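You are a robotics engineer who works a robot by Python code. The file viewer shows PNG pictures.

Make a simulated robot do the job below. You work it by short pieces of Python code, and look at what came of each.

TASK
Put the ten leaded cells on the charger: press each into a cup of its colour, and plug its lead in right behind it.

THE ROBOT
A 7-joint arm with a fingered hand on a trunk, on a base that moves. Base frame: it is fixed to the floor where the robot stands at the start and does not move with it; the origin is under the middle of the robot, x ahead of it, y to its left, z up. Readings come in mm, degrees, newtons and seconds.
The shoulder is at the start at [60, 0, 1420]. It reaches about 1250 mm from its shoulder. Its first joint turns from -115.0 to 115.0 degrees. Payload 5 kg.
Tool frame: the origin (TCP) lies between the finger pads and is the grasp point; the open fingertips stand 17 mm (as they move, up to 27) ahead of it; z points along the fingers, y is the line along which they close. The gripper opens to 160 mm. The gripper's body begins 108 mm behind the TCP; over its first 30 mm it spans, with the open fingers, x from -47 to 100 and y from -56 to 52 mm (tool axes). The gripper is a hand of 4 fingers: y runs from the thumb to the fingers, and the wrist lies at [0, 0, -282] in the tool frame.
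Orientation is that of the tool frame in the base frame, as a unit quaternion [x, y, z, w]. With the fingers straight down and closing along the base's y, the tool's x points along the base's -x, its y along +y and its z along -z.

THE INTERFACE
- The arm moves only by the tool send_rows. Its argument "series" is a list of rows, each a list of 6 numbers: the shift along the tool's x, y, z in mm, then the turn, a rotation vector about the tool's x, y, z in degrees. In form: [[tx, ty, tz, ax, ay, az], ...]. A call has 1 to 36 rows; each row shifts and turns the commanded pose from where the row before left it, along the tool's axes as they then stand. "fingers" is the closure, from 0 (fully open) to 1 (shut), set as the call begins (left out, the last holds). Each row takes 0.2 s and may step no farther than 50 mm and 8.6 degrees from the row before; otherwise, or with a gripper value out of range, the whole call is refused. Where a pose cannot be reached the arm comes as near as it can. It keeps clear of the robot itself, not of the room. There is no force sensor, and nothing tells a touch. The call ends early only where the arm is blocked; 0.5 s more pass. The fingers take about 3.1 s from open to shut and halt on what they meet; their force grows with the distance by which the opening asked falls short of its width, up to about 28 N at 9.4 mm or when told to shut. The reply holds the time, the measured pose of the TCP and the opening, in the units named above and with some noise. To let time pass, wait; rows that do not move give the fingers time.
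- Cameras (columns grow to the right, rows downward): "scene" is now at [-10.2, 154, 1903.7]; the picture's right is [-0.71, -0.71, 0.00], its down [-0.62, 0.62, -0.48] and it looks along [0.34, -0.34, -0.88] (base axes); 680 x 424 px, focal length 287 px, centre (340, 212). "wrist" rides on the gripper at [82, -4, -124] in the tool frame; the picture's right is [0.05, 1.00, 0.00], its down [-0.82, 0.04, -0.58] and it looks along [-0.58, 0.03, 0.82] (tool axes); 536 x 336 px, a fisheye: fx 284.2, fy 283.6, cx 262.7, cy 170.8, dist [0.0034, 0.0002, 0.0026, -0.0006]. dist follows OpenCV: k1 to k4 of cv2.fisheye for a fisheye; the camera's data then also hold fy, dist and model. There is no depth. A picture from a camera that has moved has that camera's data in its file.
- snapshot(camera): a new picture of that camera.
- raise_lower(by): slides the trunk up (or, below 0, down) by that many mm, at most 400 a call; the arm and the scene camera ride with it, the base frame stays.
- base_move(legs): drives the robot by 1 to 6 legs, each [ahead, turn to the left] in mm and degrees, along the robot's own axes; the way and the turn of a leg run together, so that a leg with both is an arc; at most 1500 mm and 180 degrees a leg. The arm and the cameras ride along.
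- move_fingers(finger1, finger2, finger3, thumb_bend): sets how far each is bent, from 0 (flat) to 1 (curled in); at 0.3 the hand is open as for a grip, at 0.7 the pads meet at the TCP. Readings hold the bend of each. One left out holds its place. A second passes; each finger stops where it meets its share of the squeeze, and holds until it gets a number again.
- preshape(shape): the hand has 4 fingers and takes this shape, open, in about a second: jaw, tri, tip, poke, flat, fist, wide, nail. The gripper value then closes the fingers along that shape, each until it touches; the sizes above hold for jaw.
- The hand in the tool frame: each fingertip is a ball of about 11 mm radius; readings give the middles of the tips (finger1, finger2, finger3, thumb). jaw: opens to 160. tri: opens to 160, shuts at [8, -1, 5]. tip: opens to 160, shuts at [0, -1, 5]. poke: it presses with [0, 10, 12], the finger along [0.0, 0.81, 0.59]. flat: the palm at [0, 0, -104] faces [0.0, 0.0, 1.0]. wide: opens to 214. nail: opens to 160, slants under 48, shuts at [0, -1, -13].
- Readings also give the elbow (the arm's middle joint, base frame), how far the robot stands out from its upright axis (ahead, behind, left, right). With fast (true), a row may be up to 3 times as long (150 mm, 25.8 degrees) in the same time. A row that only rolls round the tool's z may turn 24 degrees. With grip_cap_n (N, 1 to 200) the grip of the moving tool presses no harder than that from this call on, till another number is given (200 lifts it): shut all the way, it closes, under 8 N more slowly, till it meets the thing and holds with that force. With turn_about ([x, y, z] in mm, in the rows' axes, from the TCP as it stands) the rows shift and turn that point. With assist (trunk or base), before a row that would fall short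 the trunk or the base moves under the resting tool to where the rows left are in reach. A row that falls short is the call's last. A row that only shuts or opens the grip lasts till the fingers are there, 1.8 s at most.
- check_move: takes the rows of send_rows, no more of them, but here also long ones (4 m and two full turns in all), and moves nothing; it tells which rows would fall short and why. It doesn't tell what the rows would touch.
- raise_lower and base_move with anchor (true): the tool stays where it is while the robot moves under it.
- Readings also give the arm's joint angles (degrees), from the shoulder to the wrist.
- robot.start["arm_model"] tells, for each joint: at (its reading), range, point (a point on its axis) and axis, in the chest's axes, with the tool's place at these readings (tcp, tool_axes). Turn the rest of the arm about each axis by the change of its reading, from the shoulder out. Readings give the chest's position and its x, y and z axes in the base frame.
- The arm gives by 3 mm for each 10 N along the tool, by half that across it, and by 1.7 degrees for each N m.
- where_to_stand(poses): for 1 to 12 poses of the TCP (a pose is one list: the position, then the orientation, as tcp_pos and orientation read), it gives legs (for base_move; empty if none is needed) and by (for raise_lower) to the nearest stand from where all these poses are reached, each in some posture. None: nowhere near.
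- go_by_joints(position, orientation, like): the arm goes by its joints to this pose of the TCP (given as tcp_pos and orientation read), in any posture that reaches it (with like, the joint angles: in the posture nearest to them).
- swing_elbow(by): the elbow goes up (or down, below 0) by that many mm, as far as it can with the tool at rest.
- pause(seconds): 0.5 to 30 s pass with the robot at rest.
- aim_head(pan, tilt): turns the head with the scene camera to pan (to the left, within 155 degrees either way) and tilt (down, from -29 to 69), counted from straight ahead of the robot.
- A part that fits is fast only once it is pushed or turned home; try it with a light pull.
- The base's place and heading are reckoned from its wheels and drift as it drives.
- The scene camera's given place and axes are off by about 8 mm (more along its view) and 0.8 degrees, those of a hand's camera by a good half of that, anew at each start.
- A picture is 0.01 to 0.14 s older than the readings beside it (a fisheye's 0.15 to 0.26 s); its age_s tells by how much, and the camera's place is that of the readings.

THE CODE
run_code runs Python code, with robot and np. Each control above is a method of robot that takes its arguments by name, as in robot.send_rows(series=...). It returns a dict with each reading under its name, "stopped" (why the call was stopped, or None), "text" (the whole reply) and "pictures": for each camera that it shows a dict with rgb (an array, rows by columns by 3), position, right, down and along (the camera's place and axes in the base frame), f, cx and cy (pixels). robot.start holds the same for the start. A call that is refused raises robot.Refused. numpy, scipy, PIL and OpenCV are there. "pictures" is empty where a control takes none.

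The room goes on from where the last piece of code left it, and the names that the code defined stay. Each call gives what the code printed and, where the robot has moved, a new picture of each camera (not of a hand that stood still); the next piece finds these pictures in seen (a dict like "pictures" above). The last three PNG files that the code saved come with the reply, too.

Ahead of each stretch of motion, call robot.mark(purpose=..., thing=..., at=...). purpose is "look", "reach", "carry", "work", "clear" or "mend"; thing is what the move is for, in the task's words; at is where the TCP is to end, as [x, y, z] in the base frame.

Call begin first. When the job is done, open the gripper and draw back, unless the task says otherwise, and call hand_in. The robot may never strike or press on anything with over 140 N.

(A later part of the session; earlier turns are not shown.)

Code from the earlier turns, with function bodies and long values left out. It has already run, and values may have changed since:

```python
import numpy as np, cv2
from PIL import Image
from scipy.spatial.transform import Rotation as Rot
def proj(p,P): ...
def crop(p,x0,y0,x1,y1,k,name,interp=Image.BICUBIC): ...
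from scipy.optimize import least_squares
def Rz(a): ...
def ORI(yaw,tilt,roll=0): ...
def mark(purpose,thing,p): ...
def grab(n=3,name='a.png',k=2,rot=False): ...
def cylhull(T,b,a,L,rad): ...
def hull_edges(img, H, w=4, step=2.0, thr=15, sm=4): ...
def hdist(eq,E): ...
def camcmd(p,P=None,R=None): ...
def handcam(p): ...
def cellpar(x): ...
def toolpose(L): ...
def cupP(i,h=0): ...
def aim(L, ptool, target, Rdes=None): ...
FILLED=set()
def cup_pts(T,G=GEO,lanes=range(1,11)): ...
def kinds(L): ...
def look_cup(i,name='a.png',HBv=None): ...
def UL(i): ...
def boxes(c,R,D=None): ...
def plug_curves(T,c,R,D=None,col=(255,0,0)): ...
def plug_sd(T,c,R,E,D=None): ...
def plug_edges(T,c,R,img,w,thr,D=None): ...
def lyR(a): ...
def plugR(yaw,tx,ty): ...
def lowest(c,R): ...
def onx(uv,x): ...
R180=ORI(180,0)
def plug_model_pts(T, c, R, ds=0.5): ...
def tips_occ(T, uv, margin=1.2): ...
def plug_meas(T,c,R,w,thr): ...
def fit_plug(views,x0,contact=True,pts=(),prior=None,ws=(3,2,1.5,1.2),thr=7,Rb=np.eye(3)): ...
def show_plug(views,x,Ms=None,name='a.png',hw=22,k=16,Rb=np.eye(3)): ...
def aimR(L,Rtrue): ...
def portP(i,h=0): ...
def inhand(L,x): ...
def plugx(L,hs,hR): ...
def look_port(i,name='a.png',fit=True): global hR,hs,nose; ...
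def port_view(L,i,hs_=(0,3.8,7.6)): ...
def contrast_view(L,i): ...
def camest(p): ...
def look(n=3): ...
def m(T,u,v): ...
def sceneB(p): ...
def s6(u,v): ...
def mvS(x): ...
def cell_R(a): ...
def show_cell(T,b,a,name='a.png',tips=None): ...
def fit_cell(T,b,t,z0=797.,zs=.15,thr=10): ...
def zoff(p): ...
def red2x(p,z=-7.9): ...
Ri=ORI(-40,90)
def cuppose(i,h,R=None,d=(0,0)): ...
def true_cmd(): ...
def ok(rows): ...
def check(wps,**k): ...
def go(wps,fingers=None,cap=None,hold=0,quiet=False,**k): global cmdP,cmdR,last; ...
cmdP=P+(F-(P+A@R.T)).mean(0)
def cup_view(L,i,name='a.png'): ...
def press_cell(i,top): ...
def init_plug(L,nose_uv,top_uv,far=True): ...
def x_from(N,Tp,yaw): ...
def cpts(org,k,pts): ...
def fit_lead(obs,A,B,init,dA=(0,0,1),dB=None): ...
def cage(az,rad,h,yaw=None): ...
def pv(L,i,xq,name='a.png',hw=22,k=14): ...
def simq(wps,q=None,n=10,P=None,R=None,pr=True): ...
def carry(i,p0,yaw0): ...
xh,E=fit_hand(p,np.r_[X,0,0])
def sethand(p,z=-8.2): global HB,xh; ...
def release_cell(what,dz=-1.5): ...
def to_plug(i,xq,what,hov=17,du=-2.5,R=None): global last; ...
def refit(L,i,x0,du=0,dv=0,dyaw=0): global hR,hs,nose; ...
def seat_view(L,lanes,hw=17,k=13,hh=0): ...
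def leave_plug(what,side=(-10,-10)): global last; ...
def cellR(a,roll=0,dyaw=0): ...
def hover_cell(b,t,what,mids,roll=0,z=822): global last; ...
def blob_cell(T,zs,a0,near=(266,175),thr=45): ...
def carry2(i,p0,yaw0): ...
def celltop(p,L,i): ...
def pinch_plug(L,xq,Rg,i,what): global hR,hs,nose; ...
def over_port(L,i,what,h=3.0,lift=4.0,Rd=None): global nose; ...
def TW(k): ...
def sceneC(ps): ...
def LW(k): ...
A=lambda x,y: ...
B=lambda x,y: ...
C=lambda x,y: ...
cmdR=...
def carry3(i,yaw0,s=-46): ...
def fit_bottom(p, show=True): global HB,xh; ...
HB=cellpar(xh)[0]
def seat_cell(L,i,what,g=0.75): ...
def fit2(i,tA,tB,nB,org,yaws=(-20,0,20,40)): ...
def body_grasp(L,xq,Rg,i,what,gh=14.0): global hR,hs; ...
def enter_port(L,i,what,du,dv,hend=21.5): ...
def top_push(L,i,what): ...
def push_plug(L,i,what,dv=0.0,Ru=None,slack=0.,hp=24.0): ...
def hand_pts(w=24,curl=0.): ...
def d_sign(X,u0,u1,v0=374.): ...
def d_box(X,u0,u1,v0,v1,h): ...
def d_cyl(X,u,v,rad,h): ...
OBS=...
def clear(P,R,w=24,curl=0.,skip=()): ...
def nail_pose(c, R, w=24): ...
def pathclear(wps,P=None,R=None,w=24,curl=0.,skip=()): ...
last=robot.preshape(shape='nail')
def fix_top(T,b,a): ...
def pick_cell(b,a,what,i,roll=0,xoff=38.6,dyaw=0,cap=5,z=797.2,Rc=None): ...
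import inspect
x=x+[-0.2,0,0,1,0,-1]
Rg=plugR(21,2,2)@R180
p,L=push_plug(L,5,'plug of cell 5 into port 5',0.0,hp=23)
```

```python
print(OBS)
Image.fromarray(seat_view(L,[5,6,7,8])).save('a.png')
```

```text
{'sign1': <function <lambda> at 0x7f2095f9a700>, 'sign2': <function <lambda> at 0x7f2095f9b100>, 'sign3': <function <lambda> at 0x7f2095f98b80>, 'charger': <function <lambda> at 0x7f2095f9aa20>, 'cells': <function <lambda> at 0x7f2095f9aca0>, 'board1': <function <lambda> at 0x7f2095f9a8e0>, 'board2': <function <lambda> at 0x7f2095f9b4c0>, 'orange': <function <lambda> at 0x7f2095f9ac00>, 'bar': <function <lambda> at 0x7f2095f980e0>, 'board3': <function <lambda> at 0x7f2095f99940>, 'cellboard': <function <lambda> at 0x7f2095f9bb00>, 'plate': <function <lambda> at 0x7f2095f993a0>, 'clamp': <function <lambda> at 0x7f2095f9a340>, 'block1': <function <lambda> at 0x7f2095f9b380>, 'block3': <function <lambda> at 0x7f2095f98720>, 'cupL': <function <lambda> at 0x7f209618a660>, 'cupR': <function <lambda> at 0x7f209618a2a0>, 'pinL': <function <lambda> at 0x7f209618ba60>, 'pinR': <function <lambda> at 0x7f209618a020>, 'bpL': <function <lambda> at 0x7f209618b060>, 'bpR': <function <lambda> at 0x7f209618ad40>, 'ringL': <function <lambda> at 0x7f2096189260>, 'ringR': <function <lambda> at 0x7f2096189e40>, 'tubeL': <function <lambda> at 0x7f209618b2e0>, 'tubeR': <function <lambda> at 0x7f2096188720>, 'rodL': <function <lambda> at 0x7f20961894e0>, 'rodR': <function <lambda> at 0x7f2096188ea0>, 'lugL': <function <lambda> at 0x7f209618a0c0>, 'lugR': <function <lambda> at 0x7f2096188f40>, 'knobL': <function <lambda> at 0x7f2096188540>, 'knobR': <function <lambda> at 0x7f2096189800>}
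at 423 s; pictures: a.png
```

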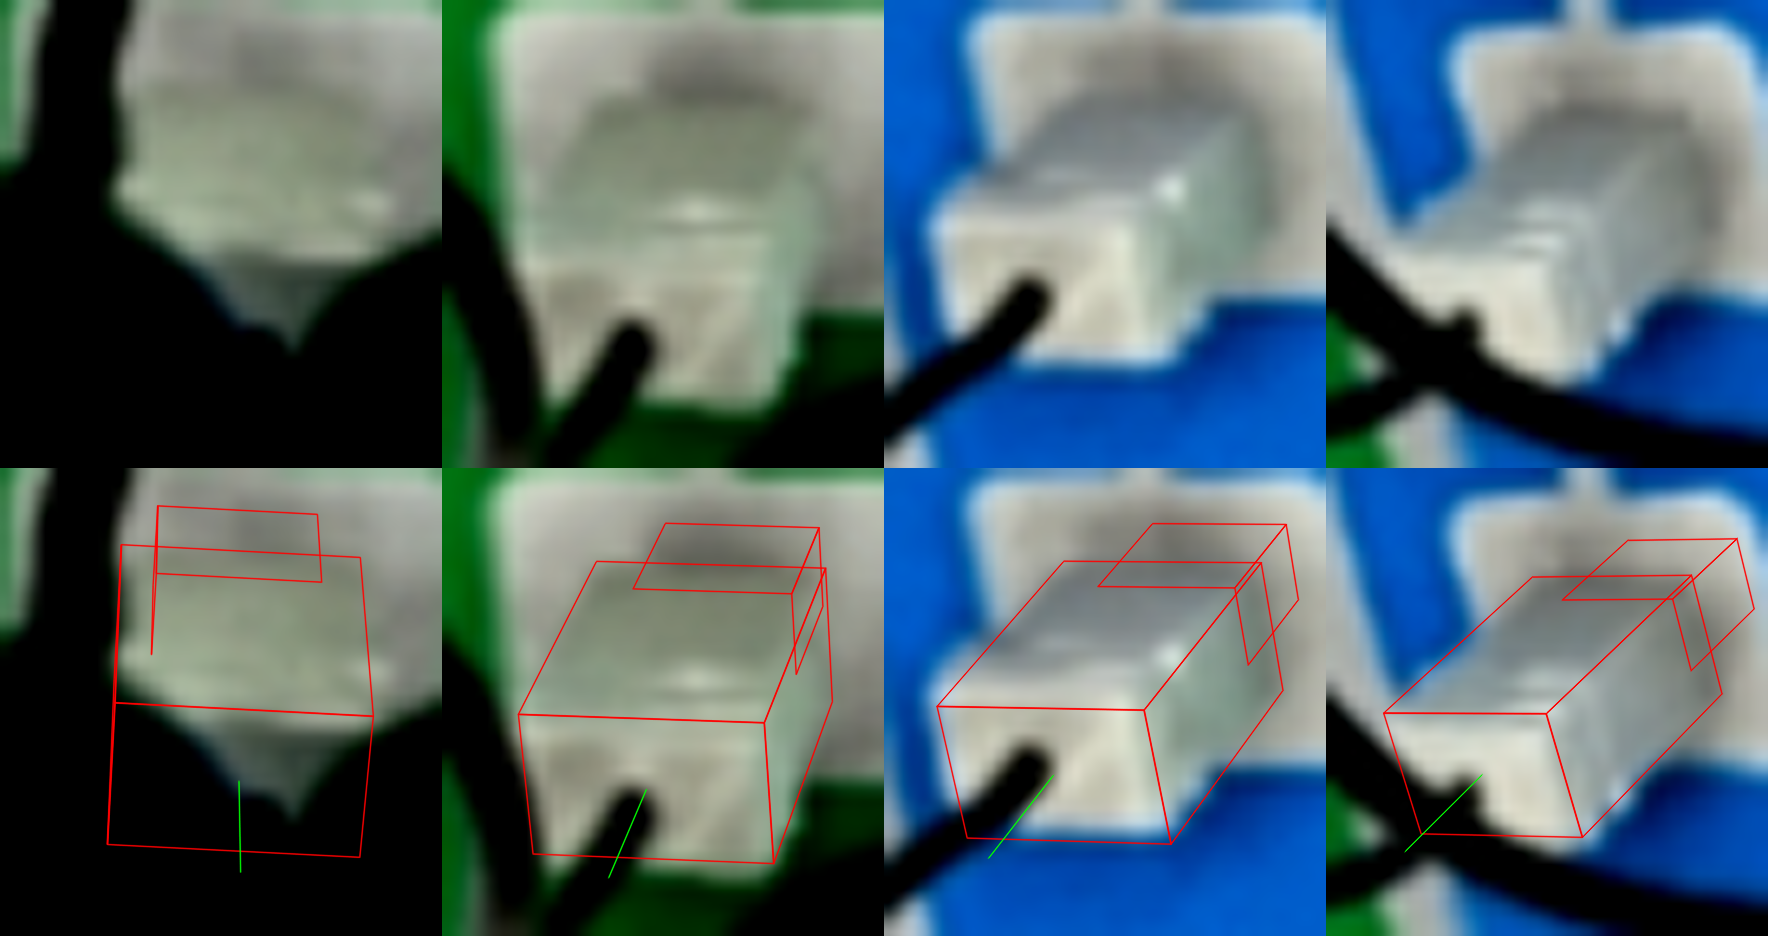

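```python
bC=np.array([462,18,804.]);tC=np.array([459,66,804.]);aC=(tC-bC)/np.linalg.norm(tC-bC)
bD=np.array([541,10,804.]);tD=np.array([539,61,804.]);aD=(tD-bD)/np.linalg.norm(tD-bD)
def segd(a,b,r_):
    a=np.array(a,float);b=np.array(b,float)
    def f(X):
        t=np.clip((X-a)@(b-a)/((b-a)@(b-a)),0,1);return np.linalg.norm(X-a-t[:,None]*(b-a),axis=1)-r_
    return f
OBS['cellD']=segd(bD,tD,7)
for dy in(0,-10,-20):
    for ro in(0,-2,-4):
        R=cellR(aC,ro,dy);P=nail_pose((bC+38.6*aC)[:2],R);print('C',dy,ro,clear(P,R)[:3])
for dy in(0,-15,-25,-30):
    for ro in(0,-4):
        R=cellR(aD,ro,dy);P=nail_pose((bD+38.6*aD)[:2],R);print('D',dy,ro,clear(P,R,skip=('cellD',))[:3])
```

```text
C 0 0 [(0.4, 'board1', 'f1a'), (0.5, 'ringL', 'f1a'), (3.4, 'mat', 'f1a')]
C 0 -2 [(0.8, 'ringL', 'f1a'), (5.2, 'board1', 'f1a'), (8.2, 'mat', 'f1a')]
C 0 -4 [(1.3, 'ringL', 'f1a'), (7.6, 'mat', 'thumb2'), (10.0, 'board1', 'f1a')]
C -10 0 [(0.4, 'board1', 'f1a'), (3.4, 'mat', 'f1a'), (11.0, 'tubeL', 'f1a')]
C -10 -2 [(5.2, 'board1', 'f1a'), (8.2, 'mat', 'f1a'), (11.3, 'tubeL', 'f1a')]
C -10 -4 [(7.6, 'mat', 'thumb2'), (10.0, 'board1', 'f1a'), (11.7, 'tubeL', 'f1a')]
C -20 0 [(0.4, 'board1', 'f1a'), (1.9, 'tubeL', 'f1a'), (3.4, 'mat', 'f1a')]
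C -20 -2 [(2.2, 'tubeL', 'f1a'), (5.2, 'board1', 'f1a'), (8.2, 'mat', 'f1a')]
C -20 -4 [(2.6, 'tubeL', 'f1a'), (7.6, 'mat', 'thumb2'), (10.0, 'board1', 'f1a')]
D 0 0 [(-12.6, 'tubeL', 'f2b'), (-0.9, 'ringR', 'f1a'), (0.4, 'board1', 'f1a')]
D 0 -4 [(-8.8, 'tubeL', 'f2b'), (-0.5, 'ringR', 'f1a'), (3.5, 'board1', 'f2a')]
D -15 0 [(-7.1, 'tubeR', 'f1a'), (-0.7, 'tubeL', 'f2b'), (0.4, 'board1', 'f1a')]
D -15 -4 [(-6.4, 'tubeR', 'f1a'), (0.7, 'tubeL', 'f2b'), (3.9, 'board1', 'f2a')]
D -25 0 [(0.4, 'board1', 'f1a'), (1.3, 'tubeL', 'f1b'), (3.4, 'mat', 'f1a')]
D -25 -4 [(3.2, 'tubeL', 'f1b'), (4.5, 'board1', 'f2a'), (7.6, 'mat', 'thumb2')]
D -30 0 [(2.1, 'board1', 'f2a'), (3.4, 'mat', 'f1a'), (3.9, 'tubeL', 'f1b')]
D -30 -4 [(4.9, 'board1', 'f2a'), (5.5, 'tubeL', 'f1b'), (7.6, 'mat', 'thumb2')]
at 423 s; pictures: none, as the robot has not moved
```

```python
Rc=cellR(aC,-3,-10);ph=bC+38*aC;ph[2]=824
P0=cmdP+[-18,-22,105];R0_=Rz(12)@cmdR
mids=[(P0*.7+ph*.3+[0,0,50],ORI(235,0)),(P0*.35+ph*.65+[0,0,70],ORI(295,0))]
w=mids+[(ph+[0,0,40],Rc),(ph,Rc,20)]
q=simq([(P0,R0_)]+w)
print(pathclear(w,P0,R0_))
```

```text
[-21.0, 59.0, 18.0, 98.0, -34.0, 29.0, -42.0] 0.0
[-15.0, 55.0, 22.0, 113.0, -51.0, 23.0, -69.0] 0.0
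[-16.0, 54.0, 16.0, 126.0, -86.0, 13.0, -95.0] 0.0
[-13.0, 66.0, 15.0, 132.0, -135.0, 23.0, -109.0] 0.0
[-12.0, 71.0, 15.0, 129.0, -137.0, 25.0, -108.0] 0.0
[((12.3, 'tubeL', 'f1a'), [460.0, 56.0, 824.0]), ((15.3, 'tubeL', 'f1a'), [460.0, 56.0, 845.0]), ((27.3, 'tubeL', 'f1a'), [460.0, 56.0, 863.0])]
at 423 s; pictures: none, as the robot has not moved
```

```python
def hover2(b,a,what,mids,Rc,z=824,fit=True):
    global last
    ph=b+38*a;ph[2]=z
    w=mids+[(ph+[0,0,40],Rc),(ph,Rc,20)]
    if not check(w): return
    mark('reach',what,ph-[0,0,z-798])
    last=robot.preshape(shape='nail')
    go(w,fingers=0.85,hold=1)
    p=grab(name=None);T=camcmd(p);zo=zoff(p);print(zo,p['tips'])
    b0,t0=blob_cell(T,797-zo,a)
    b,a,zs=fit_cell(T,b0,t0,797-zo);b=fix_top(T,b,a);show_cell(T,b,a,'a.png',p['tips'])
    return p,T,b,a,zo
leave_plug('plug of cell 5')
p,T,b,a,zo=hover2(bC,aC,'blue cell for cup 4',mids,Rc)
```

```text
23 every row is in reach
t 432.8 stop None tcp [459.1  54.  821. ] err [-0.6 -1.9 -3. ] rerr [-0.1 -0.1  0.1] w 24.2 q [-13.2, 71.3, 13.6, 128.9, -138.2, 24.0, -106.0]
pic 156
-2.9339235710860976 [[30.3, 124.7, -15.0], [-0.9, 22.7, -11.6], [-30.0, 125.1, -14.4], [0.8, -24.9, -14.3]]
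cell bottom [463.9  16.  807. ] dir 95.3 surface 800.0 n 132 med 0.21
axial shift 1.2 side -0.3
at 433 s; pictures: scene, wrist, a.png
```

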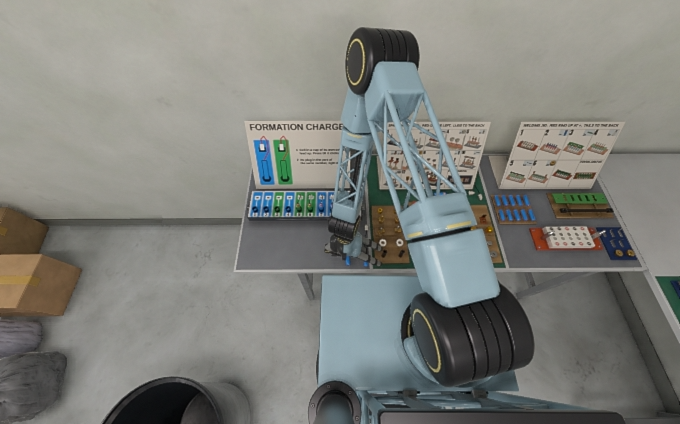

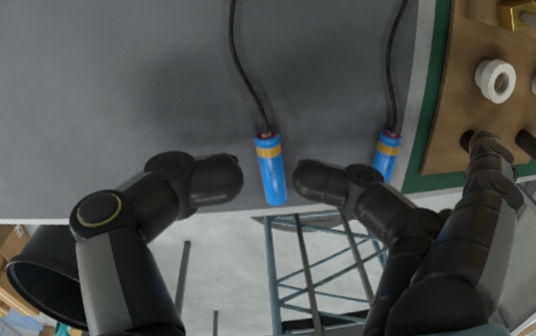

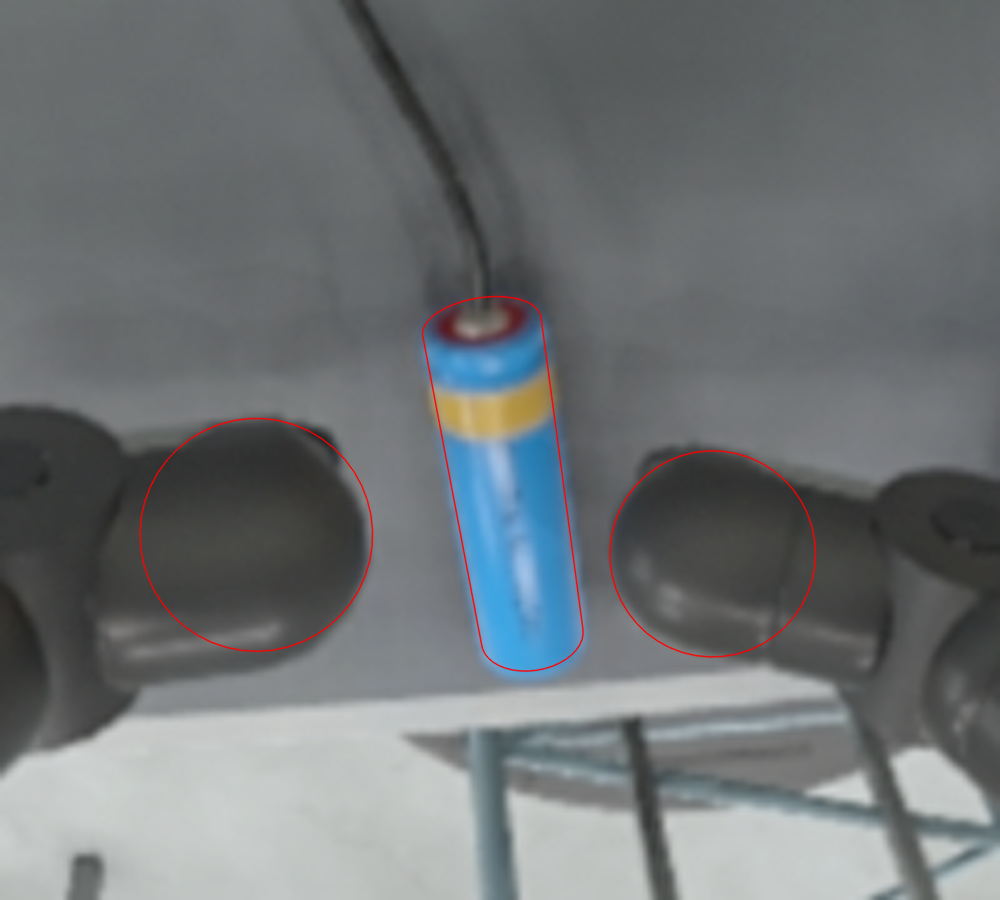

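```python
pk,Rc,p=pick_cell(b,a,'blue cell for cup 4',4,Rc=Rc,z=797.5)
```

```text
t 434.1 stop None tcp [460.9  52.  799. ] err [-0.9 -3.5  1.5] rerr [-0.1  0.1 -0. ] w 24.7 q [-12.3, 74.4, 13.9, 126.9, -139.9, 25.2, -105.6]
t 435.8 stop None tcp [461.8  53.5 797.4] err [ 0.  -2.  -0.1] rerr [-0.  -0.2 -0.1] w 10.1 q [-13.0, 74.3, 13.5, 126.8, -139.1, 25.0, -105.7]
[[29.9, 118.7, -9.9], [-0.5, 13.3, -12.2], [-29.5, 112.2, -5.0], [-0.3, -19.9, -16.1]]
t 437.9 stop None tcp [460.8  56.6 836.2] err [-1.  -1.9 -3.3] rerr [ 0.  -0.1 -0.1] w 5.5 q [-13.4, 69.0, 13.3, 130.1, -137.6, 22.9, -106.1]
pic 157
[[30.3, 95.0, 4.2], [-0.3, 12.1, -11.7], [-30.3, 96.5, 3.8], [0.3, -17.9, -13.8]] 5.5
HB [-37.2  -3.5  -8.2]
at 438 s; pictures: scene, wrist, a.png
```

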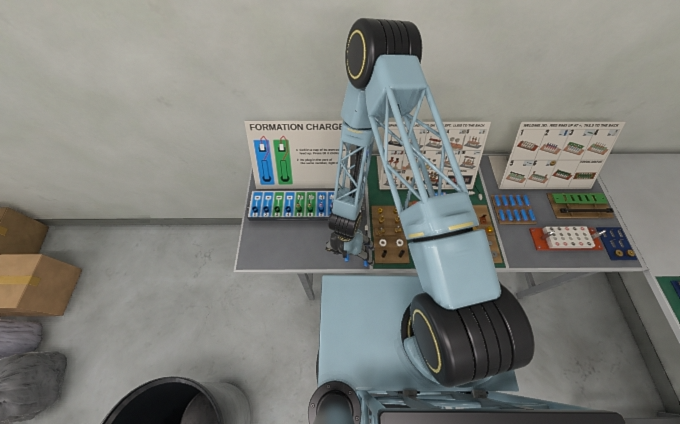

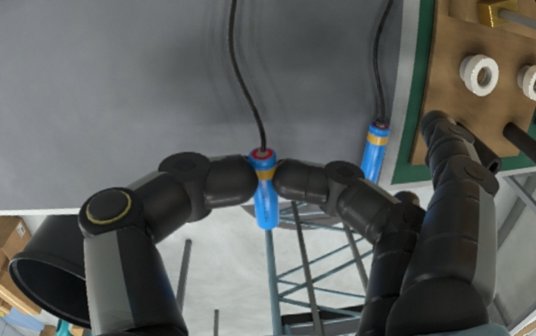

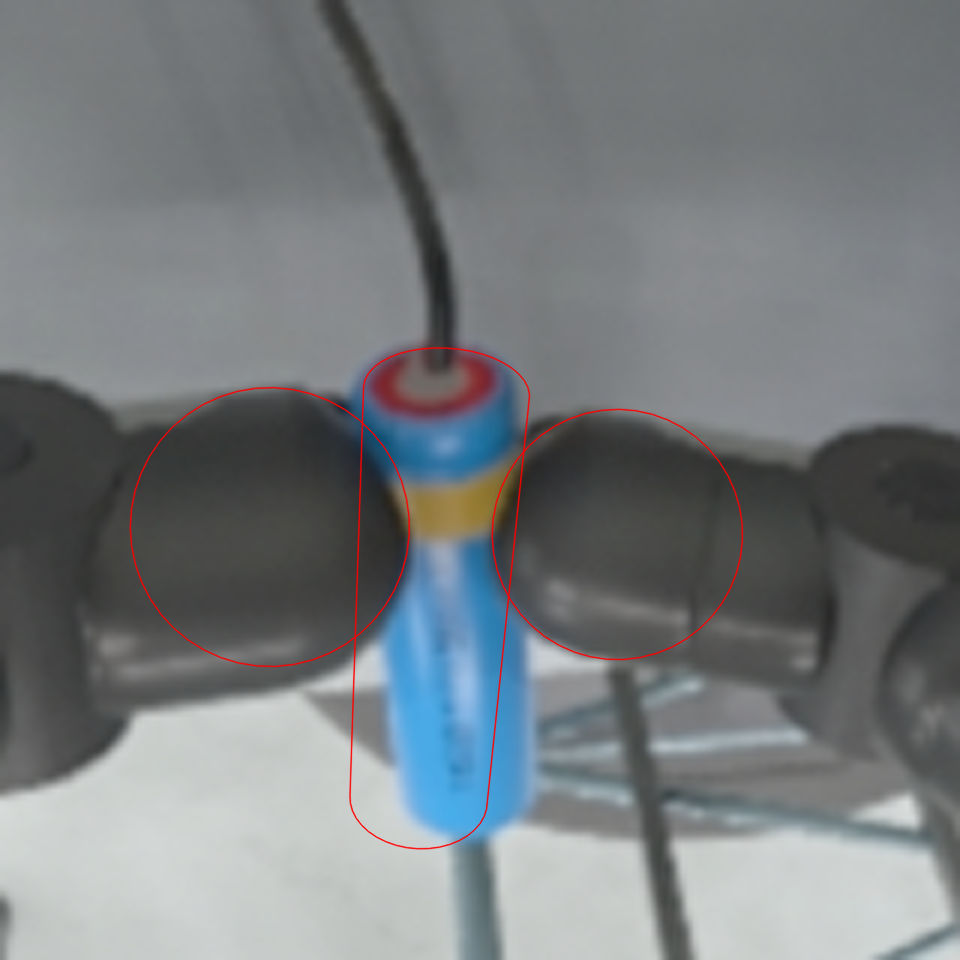

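```python
def carry4(i,Pv,yaw0,s=-46,pre=()):
    c=cuppose(i,60)[0];P=np.array(Pv,float);y=-40-s
    return list(pre)+[(P*.85+c*.15+[0,0,45],ORI(yaw0*0.7+y*.2,3,s*.35)),(P*.55+c*.45+[0,0,85],ORI(yaw0*0.2+y*.5,18,s*.85)),(P*.22+c*.78+[0,0,62],ORI(y-6,50,s)),(c+[0,-5,20],ORI(y-4,78,s+3)),(c+[0,0,-15],Ri,20)]
cw=carry4(4,(250,65,845),-6,-50,pre=[(np.array([370,60,875.]),ORI(-6,0,-7))])
simq(cw);print([np.round(w_[0]).tolist() for w_ in cw])
print(pathclear(cw,w=6,curl=1))
check(cw)
```

```text
[-41.0, 62.0, 0.0, 125.0, -114.0, 5.0, -110.0] 0.0
[-84.0, 71.0, -37.0, 108.0, -129.0, -33.0, -74.0] 0.0
[-98.0, 87.0, -56.0, 95.0, -146.0, -54.0, -50.0] 0.0
[-105.0, 105.0, -68.0, 87.0, -148.0, -59.0, -21.0] 0.0
[-109.0, 123.0, -77.0, 81.0, -148.0, -59.0, 5.0] 0.0
[-107.0, 132.0, -82.0, 72.0, -149.0, -66.0, 20.0] 0.0
[[370.0, 60.0, 875.0], [246.0, 93.0, 903.0], [239.0, 149.0, 969.0], [231.0, 210.0, 975.0], [226.0, 246.0, 952.0], [226.0, 251.0, 917.0]]
[((11.7, 'cells', 'f2a'), [226.0, 251.0, 917.0]), ((30.1, 'cells', 'f2a'), [226.0, 249.0, 940.0]), ((42.0, 'cellD', 'f1a'), [425.0, 59.0, 855.0])]
19 every row is in reach
at 438 s; pictures: scene, wrist
```

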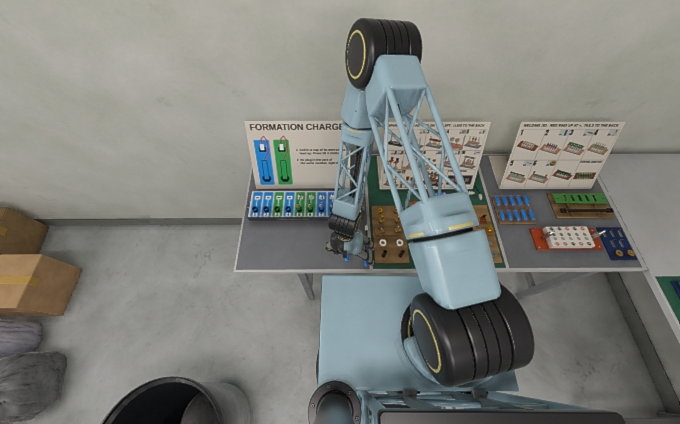

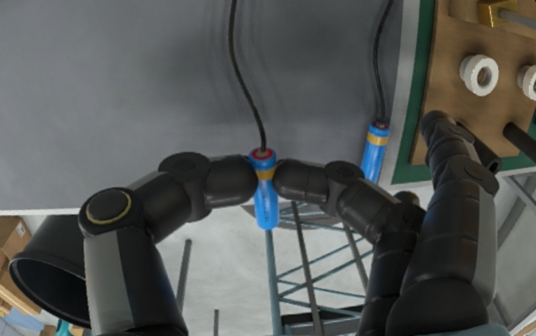

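```python
for pre in [[(np.array([370,60,875.]),ORI(-6,8,-5))],[(np.array([370,60,875.]),ORI(-6,15,-5))],[(np.array([370,90,875.]),ORI(-6,12,-12))],[(np.array([370,60,875.]),ORI(-6,0,0)),(np.array([260,65,875.]),ORI(-6,0,-3))]]:
    for t1 in(3,12):
        cw=carry4(4,(250,65,845),-6,-50,pre=pre);k=len(pre);cw[k]=(cw[k][0],ORI(-2,t1,-17.5))
        q=np.array(last['joint angles']);o=[];P,R=cmdP,cmdR
        for w_ in cw:
            q=simq([w_],q,P=P,R=R,pr=False);P,R=w_[:2];o.append(np.round(q[[2,4,5]]).astype(int).tolist())
        print(t1,o,np.round(q))
```

```text
3 [[15, -123, 27], [25, -65, 41], [19, -59, 70], [7, -66, 79], [-3, -73, 83], [-7, -73, 88]] [ -67.   93.   -7.   72.  -73.   88. -106.]
12 [[15, -123, 27], [19, -73, 39], [19, -59, 70], [6, -65, 79], [-3, -72, 83], [-7, -72, 88]] [ -67.   93.   -7.   72.  -72.   88. -106.]
3 [[19, -127, 39], [28, -68, 44], [23, -62, 72], [11, -69, 81], [1, -76, 86], [-3, -76, 91]] [ -64.   93.   -3.   72.  -76.   91. -105.]
12 [[19, -127, 39], [24, -77, 43], [23, -62, 72], [11, -69, 82], [1, -76, 86], [-3, -76, 91]] [ -64.   93.   -3.   72.  -76.   91. -105.]
3 [[7, -106, 24], [24, -64, 41], [18, -59, 69], [6, -65, 78], [-4, -72, 82], [-7, -72, 87]] [ -68.   93.   -7.   72.  -72.   87. -106.]
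12 [[7, -106, 24], [17, -72, 38], [17, -58, 69], [5, -64, 78], [-5, -71, 82], [-8, -71, 87]] [ -68.   93.   -8.   72.  -71.   87. -106.]
3 [[15, -129, 17], [-10, -112, -8], [-36, -130, -32], [-56, -147, -54], [-68, -149, -58], [-77, -149, -59], [-81, -150, -66]] [-107.  131.  -81.   72. -150.  -66.   20.]
12 [[15, -129, 17], [-10, -112, -8], [-39, -126, -26], [-57, -145, -55], [-69, -147, -59], [-78, -147, -59], [-82, -148, -66]] [-108.  132.  -82.   72. -148.  -66.   19.]
at 438 s; pictures: none, as the robot has not moved
```

```python
cw=carry4(4,(250,65,845),-6,-50,pre=[(np.array([370,60,875.]),ORI(-6,15,-5))]);cw[1]=(cw[1][0],ORI(-2,12,-17.5))
if check(cw):
    mark('carry','blue cell to cup 4',cw[-1][0])
    go(cw,hold=2)
    p,L=look();sethand(p);cup_view(L,4)
```

```text
19 every row is in reach
t 442.6 stop None tcp [224.8 247.8 911.8] err [-1.1 -3.5 -5. ] rerr [-0.2  0.   0.2] w 4.7 q [-64.4, 93.4, -2.4, 71.9, -76.4, 90.9, -104.9]
pic 158
locate n 448 inl 404 med 0.19 x [-0.22, -0.34, 1.75, -0.15, 0.44, -0.07]
HB [-36.5  -3.3  -8.2]
bottom rel cup [-0.8 -4.4 42.2] axis [0.008, 0.003, 1.0] tips [-0.3, 12.1, -11.7] [-0.2, -17.3, -14.7]
at 444 s; pictures: scene, wrist, a.png
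```

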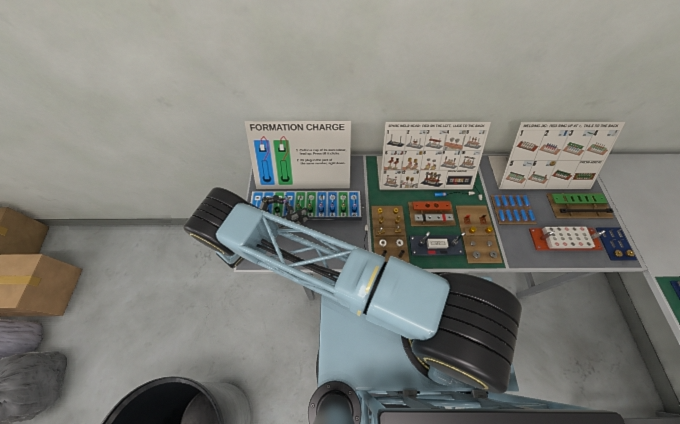

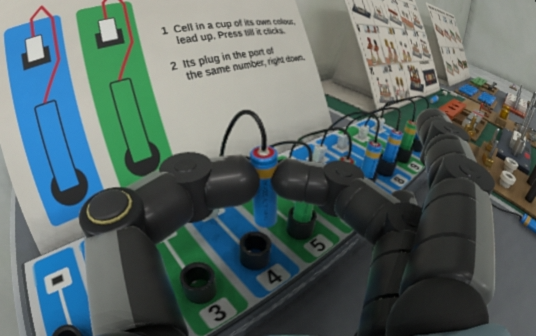

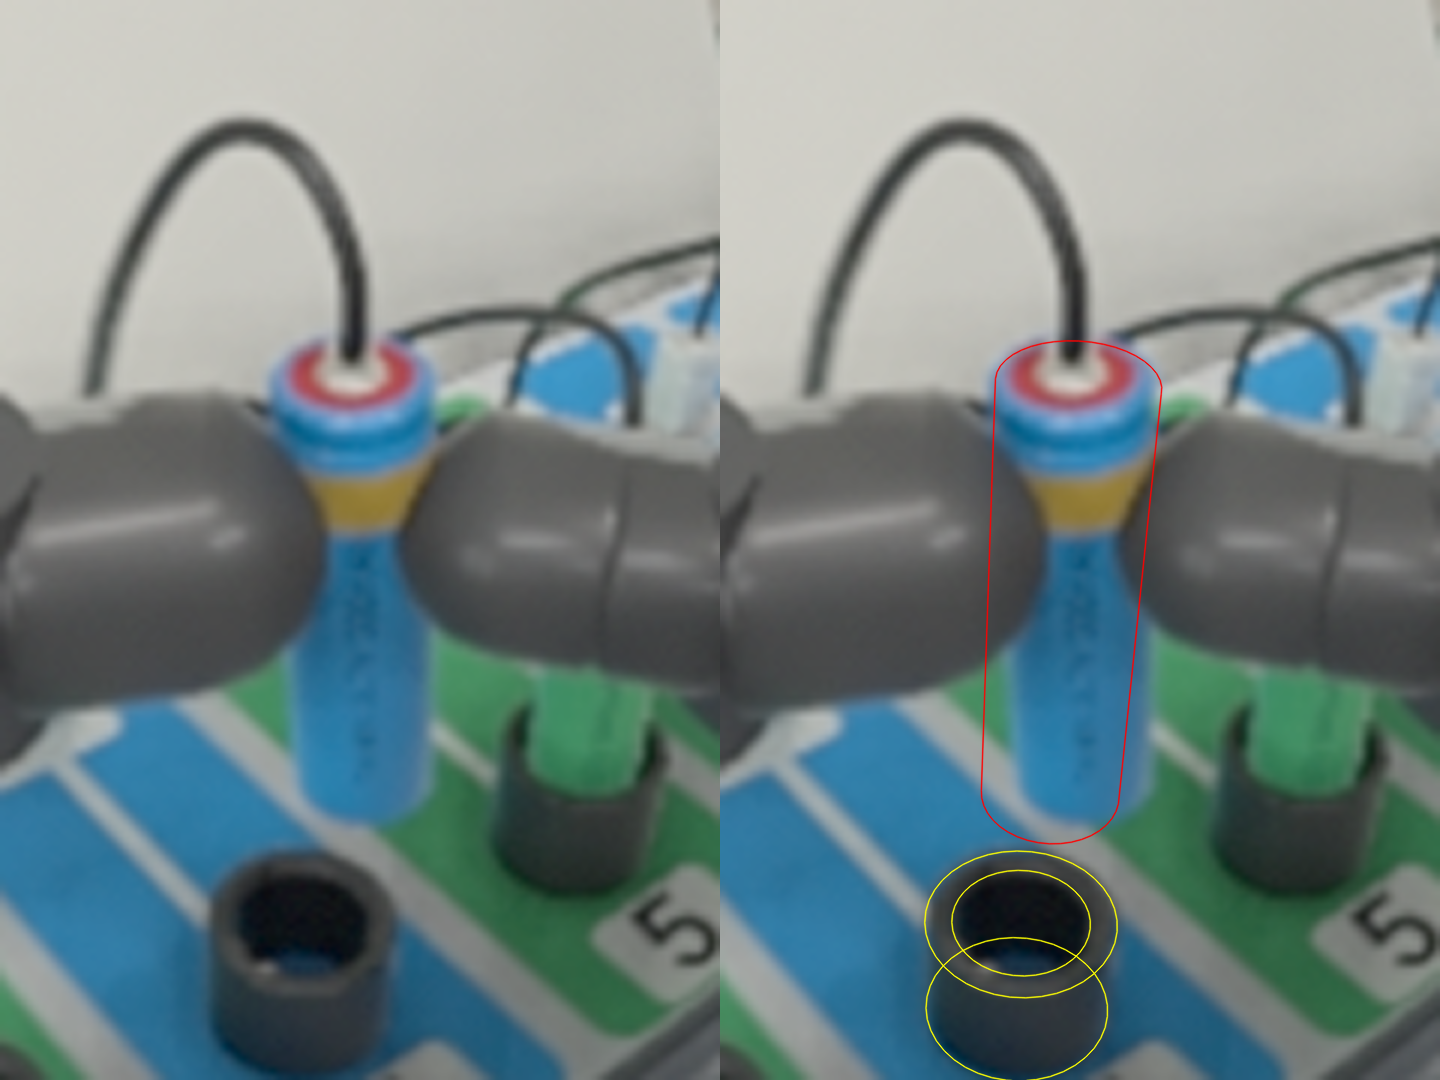

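```python
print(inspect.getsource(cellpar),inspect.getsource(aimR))
def fit_bottom2(p,a0,key=lambda f:f.max(2)):
    global xh,HB
    T=handcam(p);f=p['rgb'].astype(float);x=xh.copy();x[3:]=a0;img=key(f)
    for w in(2.5,2,1.5):
        E=hull_edges(img,cylhull(T,*cellpar(x))[0],w=w,step=1.0,thr=6);E=E[E[:,1]>198]
        g=lambda y:np.r_[hdist(cylhull(T,*cellpar(np.r_[x[:3],y]))[1],E)/.6,(y-a0)/4]
        o=least_squares(g,x[3:],loss='cauchy');x[3:]=o.x
    xh=x;HB=cellpar(x)[0];print('HB',HB,'ang',x[3:],'n',len(E))
fit_bottom2(p,np.array([-4,-2.5]));cup_view(L,4);
```

```text
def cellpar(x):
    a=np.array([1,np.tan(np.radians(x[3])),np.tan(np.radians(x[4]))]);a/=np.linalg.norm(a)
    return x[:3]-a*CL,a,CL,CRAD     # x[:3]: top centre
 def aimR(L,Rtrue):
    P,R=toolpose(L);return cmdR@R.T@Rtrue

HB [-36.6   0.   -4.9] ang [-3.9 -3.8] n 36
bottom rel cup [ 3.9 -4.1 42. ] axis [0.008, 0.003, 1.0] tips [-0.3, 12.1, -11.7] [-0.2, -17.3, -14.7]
at 444 s; pictures: a.png
```

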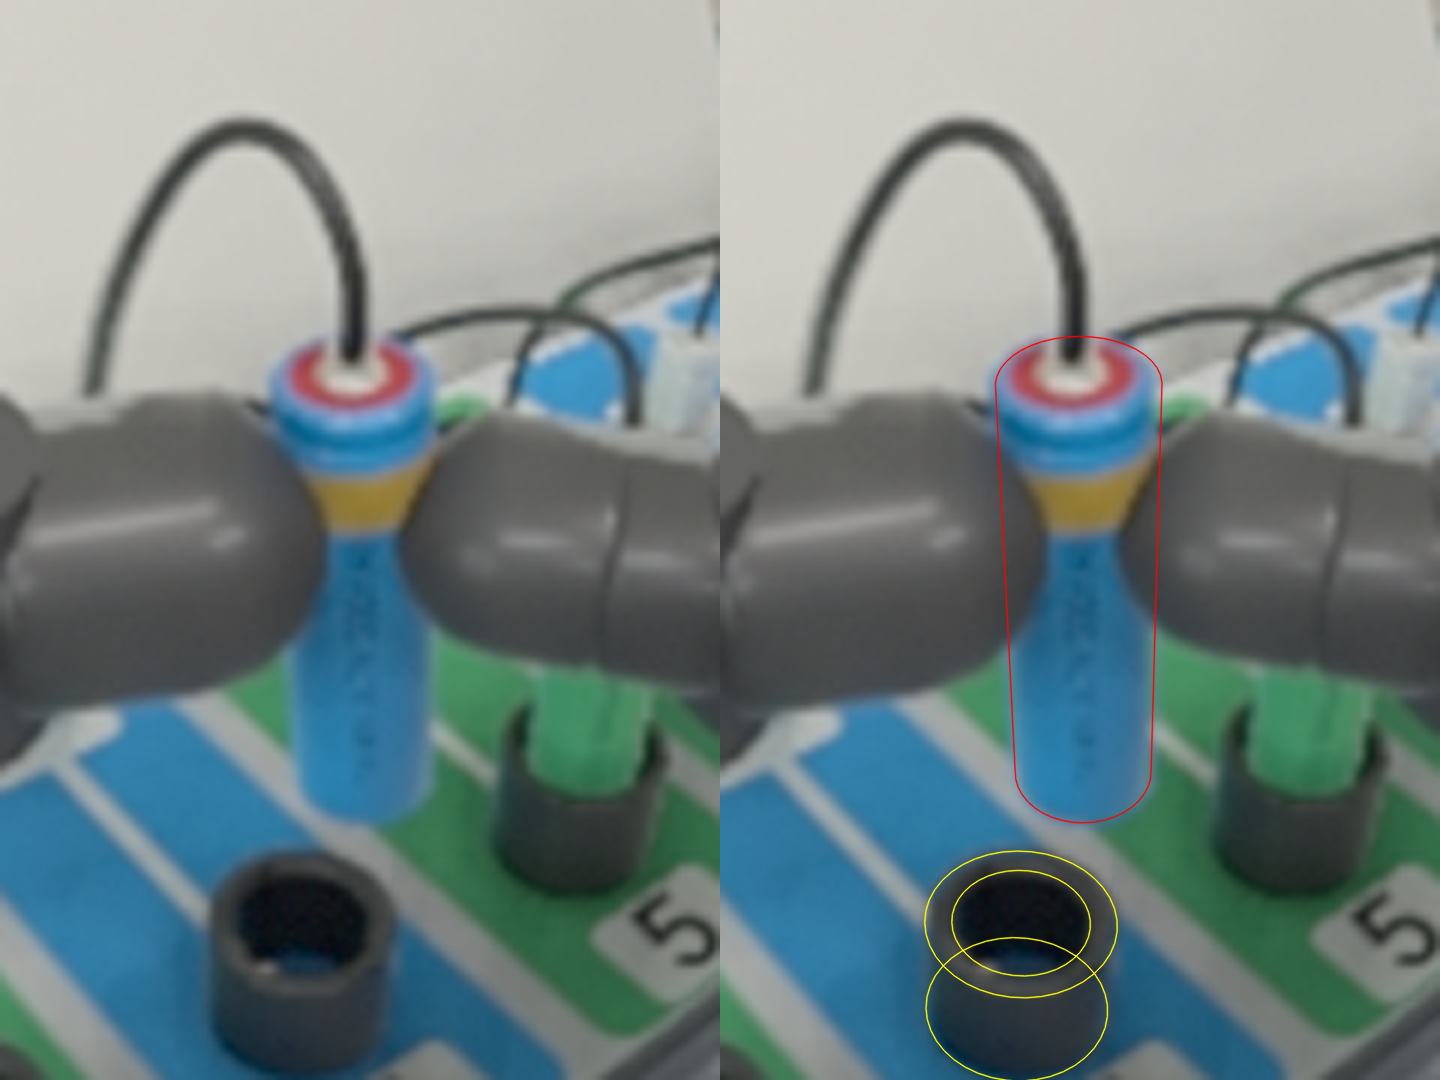

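```python
Ri0=Ri.copy()
def upright(ay,az):
    a=np.array([1,np.tan(np.radians(ay)),np.tan(np.radians(az))]);a/=np.linalg.norm(a)
    ax=np.cross(a,[1,0,0]);return Ri0@Rot.from_rotvec(ax/np.linalg.norm(ax)*np.arcsin(np.linalg.norm(ax))).as_matrix()
Ri=upright(-3.5,-2.5);print(Ri@cellpar(xh)[1])
print(clear(*cuppose(4,0),w=6,curl=1)[:4],clear(*cuppose(4,0,Ri0),w=6,curl=1)[:4])
go([aim(L,HB,cupP(4,21),Ri)+(12,)],hold=2)
p,L=look();fit_bottom2(p,xh[3:].copy());cup_view(L,4);
```

```text
[-0. -0.  1.]
[(1.0, 'charger', 'f3a'), (11.5, 'cells', 'f2a'), (27.0, 'mat', 'f3a'), (122.8, 'sign1', 'thumb ip')] [(2.5, 'charger', 'f3a'), (13.8, 'cells', 'f2a'), (19.2, 'mat', 'wrist'), (121.1, 'sign1', 'thumb ip')]
t 444.5 stop None tcp [224.  253.1 890.2] err [-0.8 -2.1 -5.3] rerr [-0.1 -0.3  0.1] w 4.7 q [-63.3, 94.4, -1.3, 70.3, -77.3, 89.6, -101.9]
pic 159
locate n 435 inl 402 med 0.19 x [0.02, -1.05, 2.66, -0.01, 0.19, -0.11]
HB [-36.7  -0.1  -5.8] ang [-3.8 -2.8] n 55
bottom rel cup [-0.3  0.4 21.3] axis [0.078, -0.006, 0.997] tips [-0.3, 12.1, -11.7] [-0.2, -17.3, -14.7]
at 445 s; pictures: scene, wrist, a.png
```

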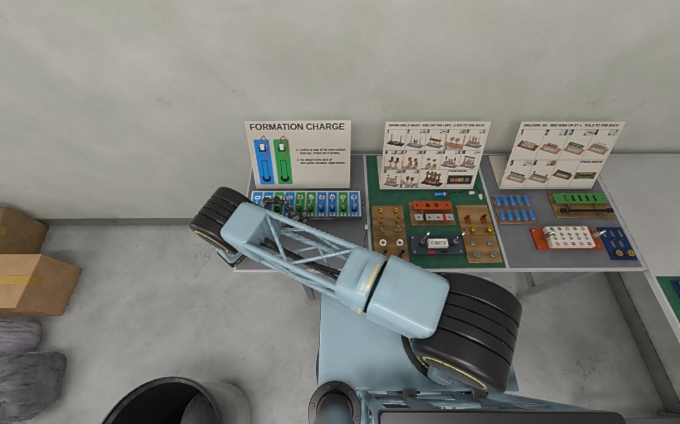

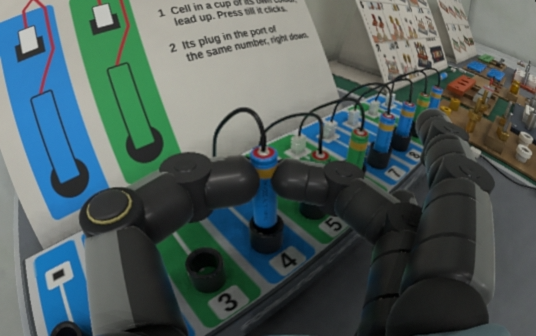

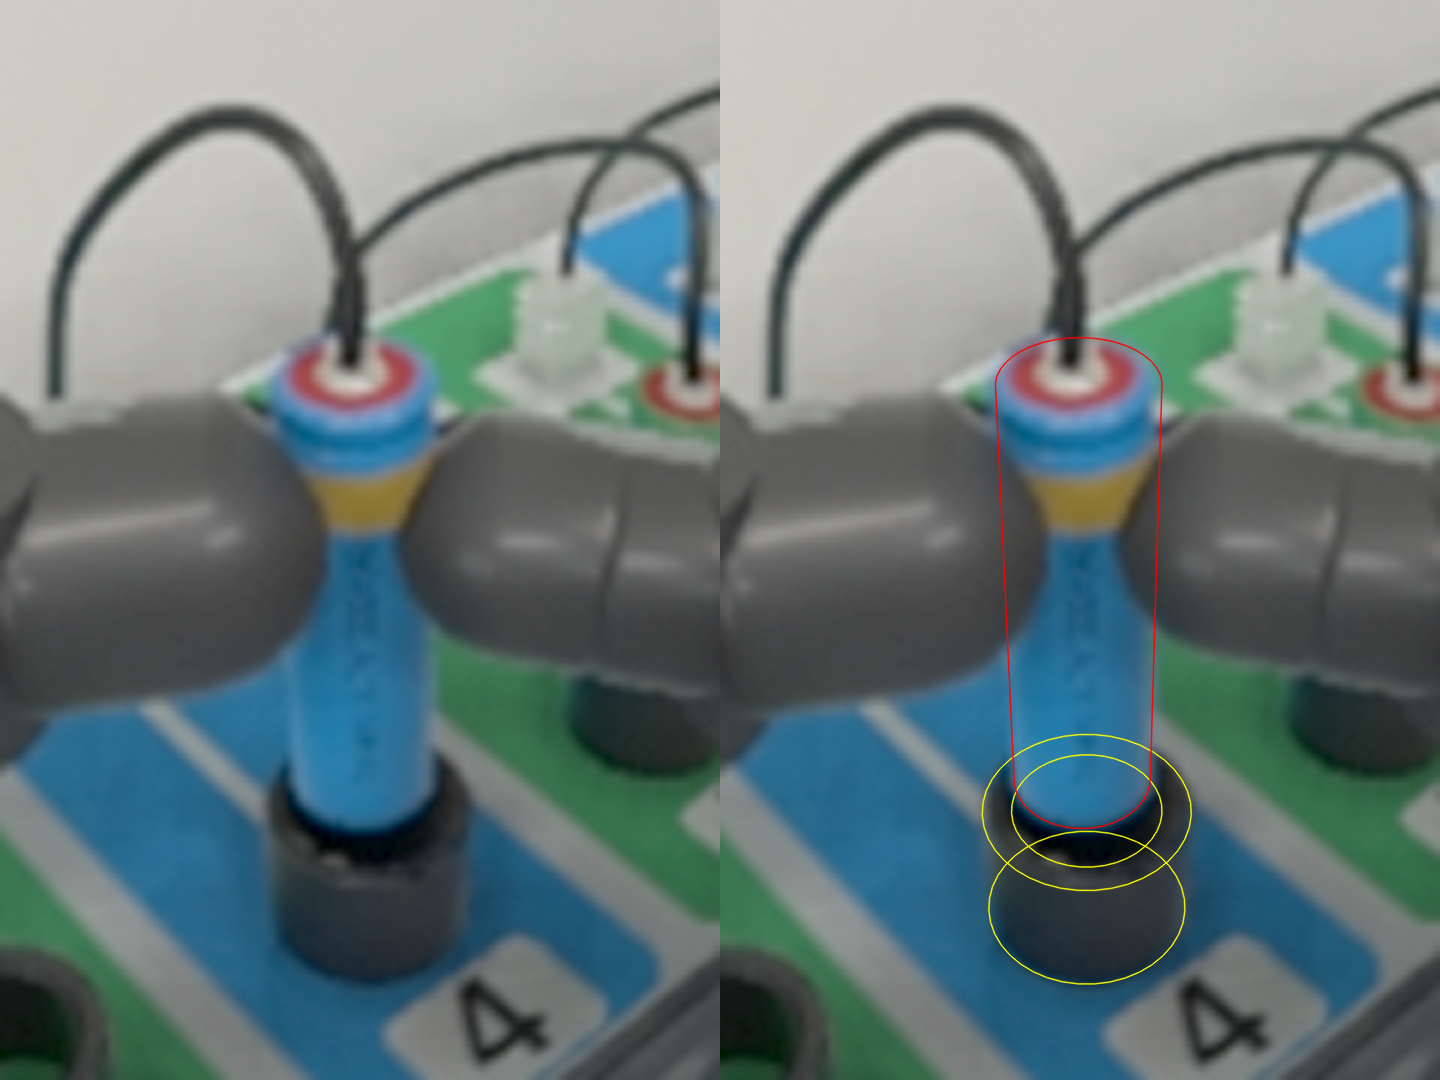

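```python
Ri=Rz(-2)@Ri
print(clear(*cuppose(4,0),w=6,curl=1)[:2])
p,L=seat_cell(L,4,'blue cell into cup 4')
```

```text
[(2.6, 'charger', 'body'), (11.5, 'cells', 'f2a')]
pic 160
locate n 438 inl 407 med 0.19 x [0.42, -0.35, 2.66, -0.04, 0.12, -0.19]
red [263.2 152.7] top rel cup [-1.   0.9 61.9]
bottom rel cup [-0.4  0.5 12.6] axis [0.076, -0.008, 0.997] tips [0.0, 11.3, -12.2] [-0.2, -17.3, -14.7]
t 447.9 stop None tcp [224.7 251.4 868.9] err [-0.5 -3.2  0.5] rerr [-0.1 -0.1 -0. ] w 4.2 q [-55.1, 99.0, 10.8, 64.2, -88.2, 99.0, -102.8]
pic 161
locate n 401 inl 366 med 0.19 x [-0.37, -1.07, 1.1, 0.01, 0.19, -0.21]
red [264.1 151.6] top rel cup [-0.2  0.2 48. ]
bottom rel cup [-0.3 -0.2 -1.7] axis [0.078, -0.009, 0.997] tips [0.0, 11.3, -12.2] [-0.2, -17.3, -14.7]
t 448.4 stop None tcp [224.6 251.3 869. ] err [-0.5 -3.3 -2.1] rerr [-0.2 -0.2  0.2] w 4.2 q [-55.1, 98.8, 10.8, 64.5, -88.2, 98.9, -102.7]
pic 162
locate n 382 inl 348 med 0.18 x [-0.33, -0.97, 0.87, -0.04, 0.23, -0.12]
red [264.3 151.4] top rel cup [-0.1  0.1 48. ]
bottom rel cup [-0.3 -0.2 -1.9] axis [0.079, -0.008, 0.997] tips [0.0, 11.3, -12.2] [-0.2, -17.3, -14.7]
hand rose -0.1
at 448 s; pictures: scene, wrist, a.png
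```

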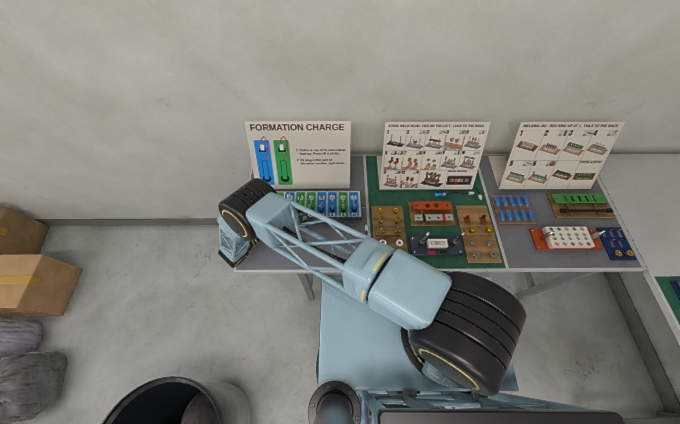

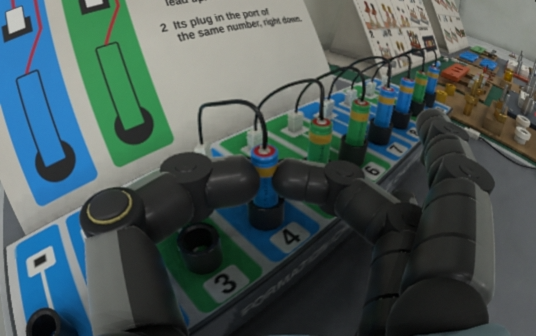

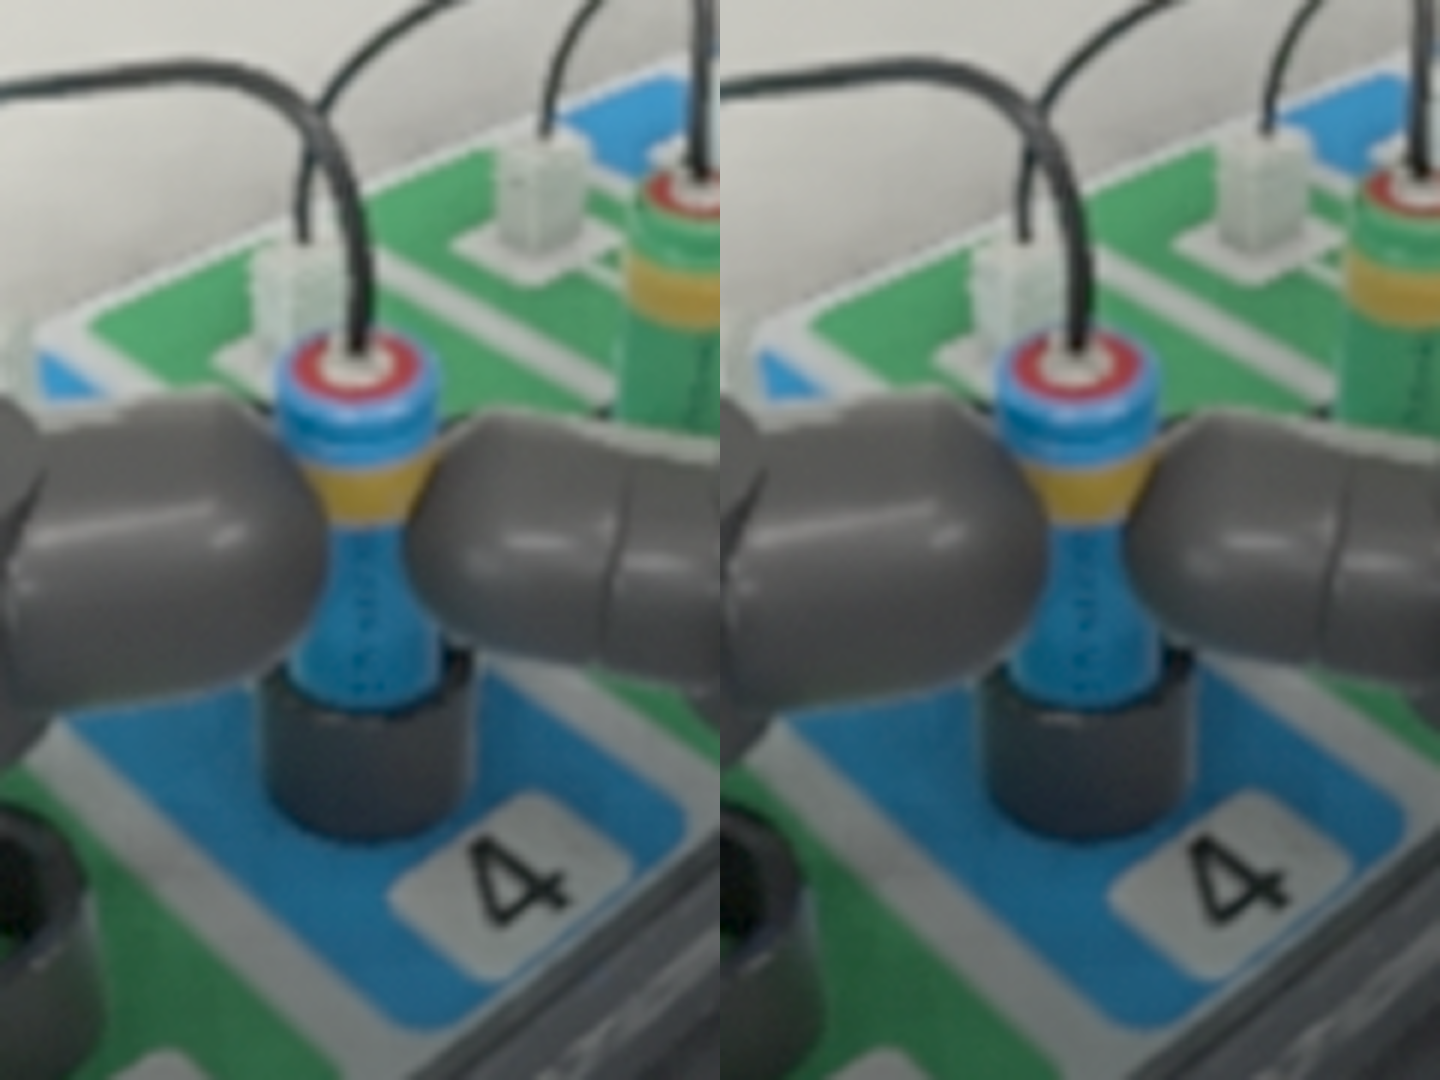

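```python
def release_cell(what,dz=-1.5,Re=None):
    p0=cmdP+[0,0,dz];z=cmdR[:,2].copy()
    pe=p0-38*z+[0,0,64];Re=ORI(-50,66) if Re is None else Re
    mark('clear',what,pe)
    go([(p0,cmdR)],fingers=0.8,cap=200,hold=3,quiet=True)
    go([(p0-22*z+[0,0,10],cmdR,12),(pe,Re,15)],hold=1)
    p,L=look(4);u,v=proj(L,portP(min(FILLED),15)+[5,-10,0]).astype(int)
    crop(p,u-55,v-60,u+55,v+50,10,'a.png',Image.LANCZOS);print('crop origin',u-55,v-60,'k 10')
    return p,L
go([(cmdP+[0,0,3.0],cmdR,3)],hold=1)
p,L=look();t=celltop(p,L,4);LA=L
if t[2]<49.8:
    FILLED.add(4)
    crop(p,160,90,280,200,8,'b.png',Image.LANCZOS)
    p,L=release_cell('blue cell in cup 4',-2.5,ORI(-46,59));LB=L
Ri=Ri0.copy()
```

```text
t 448.9 stop None tcp [224.7 252.4 868.6] err [-0.4 -2.3 -5.5] rerr [-0.3 -0.2  0.1] w 4.2 q [-55.1, 98.6, 10.7, 64.7, -88.1, 98.9, -102.7]
pic 163
locate n 400 inl 366 med 0.19 x [-0.6, -1.48, 1.13, -0.16, 0.21, -0.11]
red [263.7 151.9] top rel cup [-0.3  0.3 47.8]
t 452.1 stop None tcp [199.1 225.2 935. ] err [-0.7 -1.2 -2.3] rerr [ 0.  -0.3  0.2] w 33.2 q [-45.0, 78.6, 23.0, 86.0, -83.8, 83.1, -104.9]
pic 164
locate n 736 inl 685 med 0.11 x [0.22, -1.7, 0.29, -0.11, -0.05, 0.08]
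crop origin 168 73 k 10
at 452 s; pictures: scene, wrist, b.png, a.png
```

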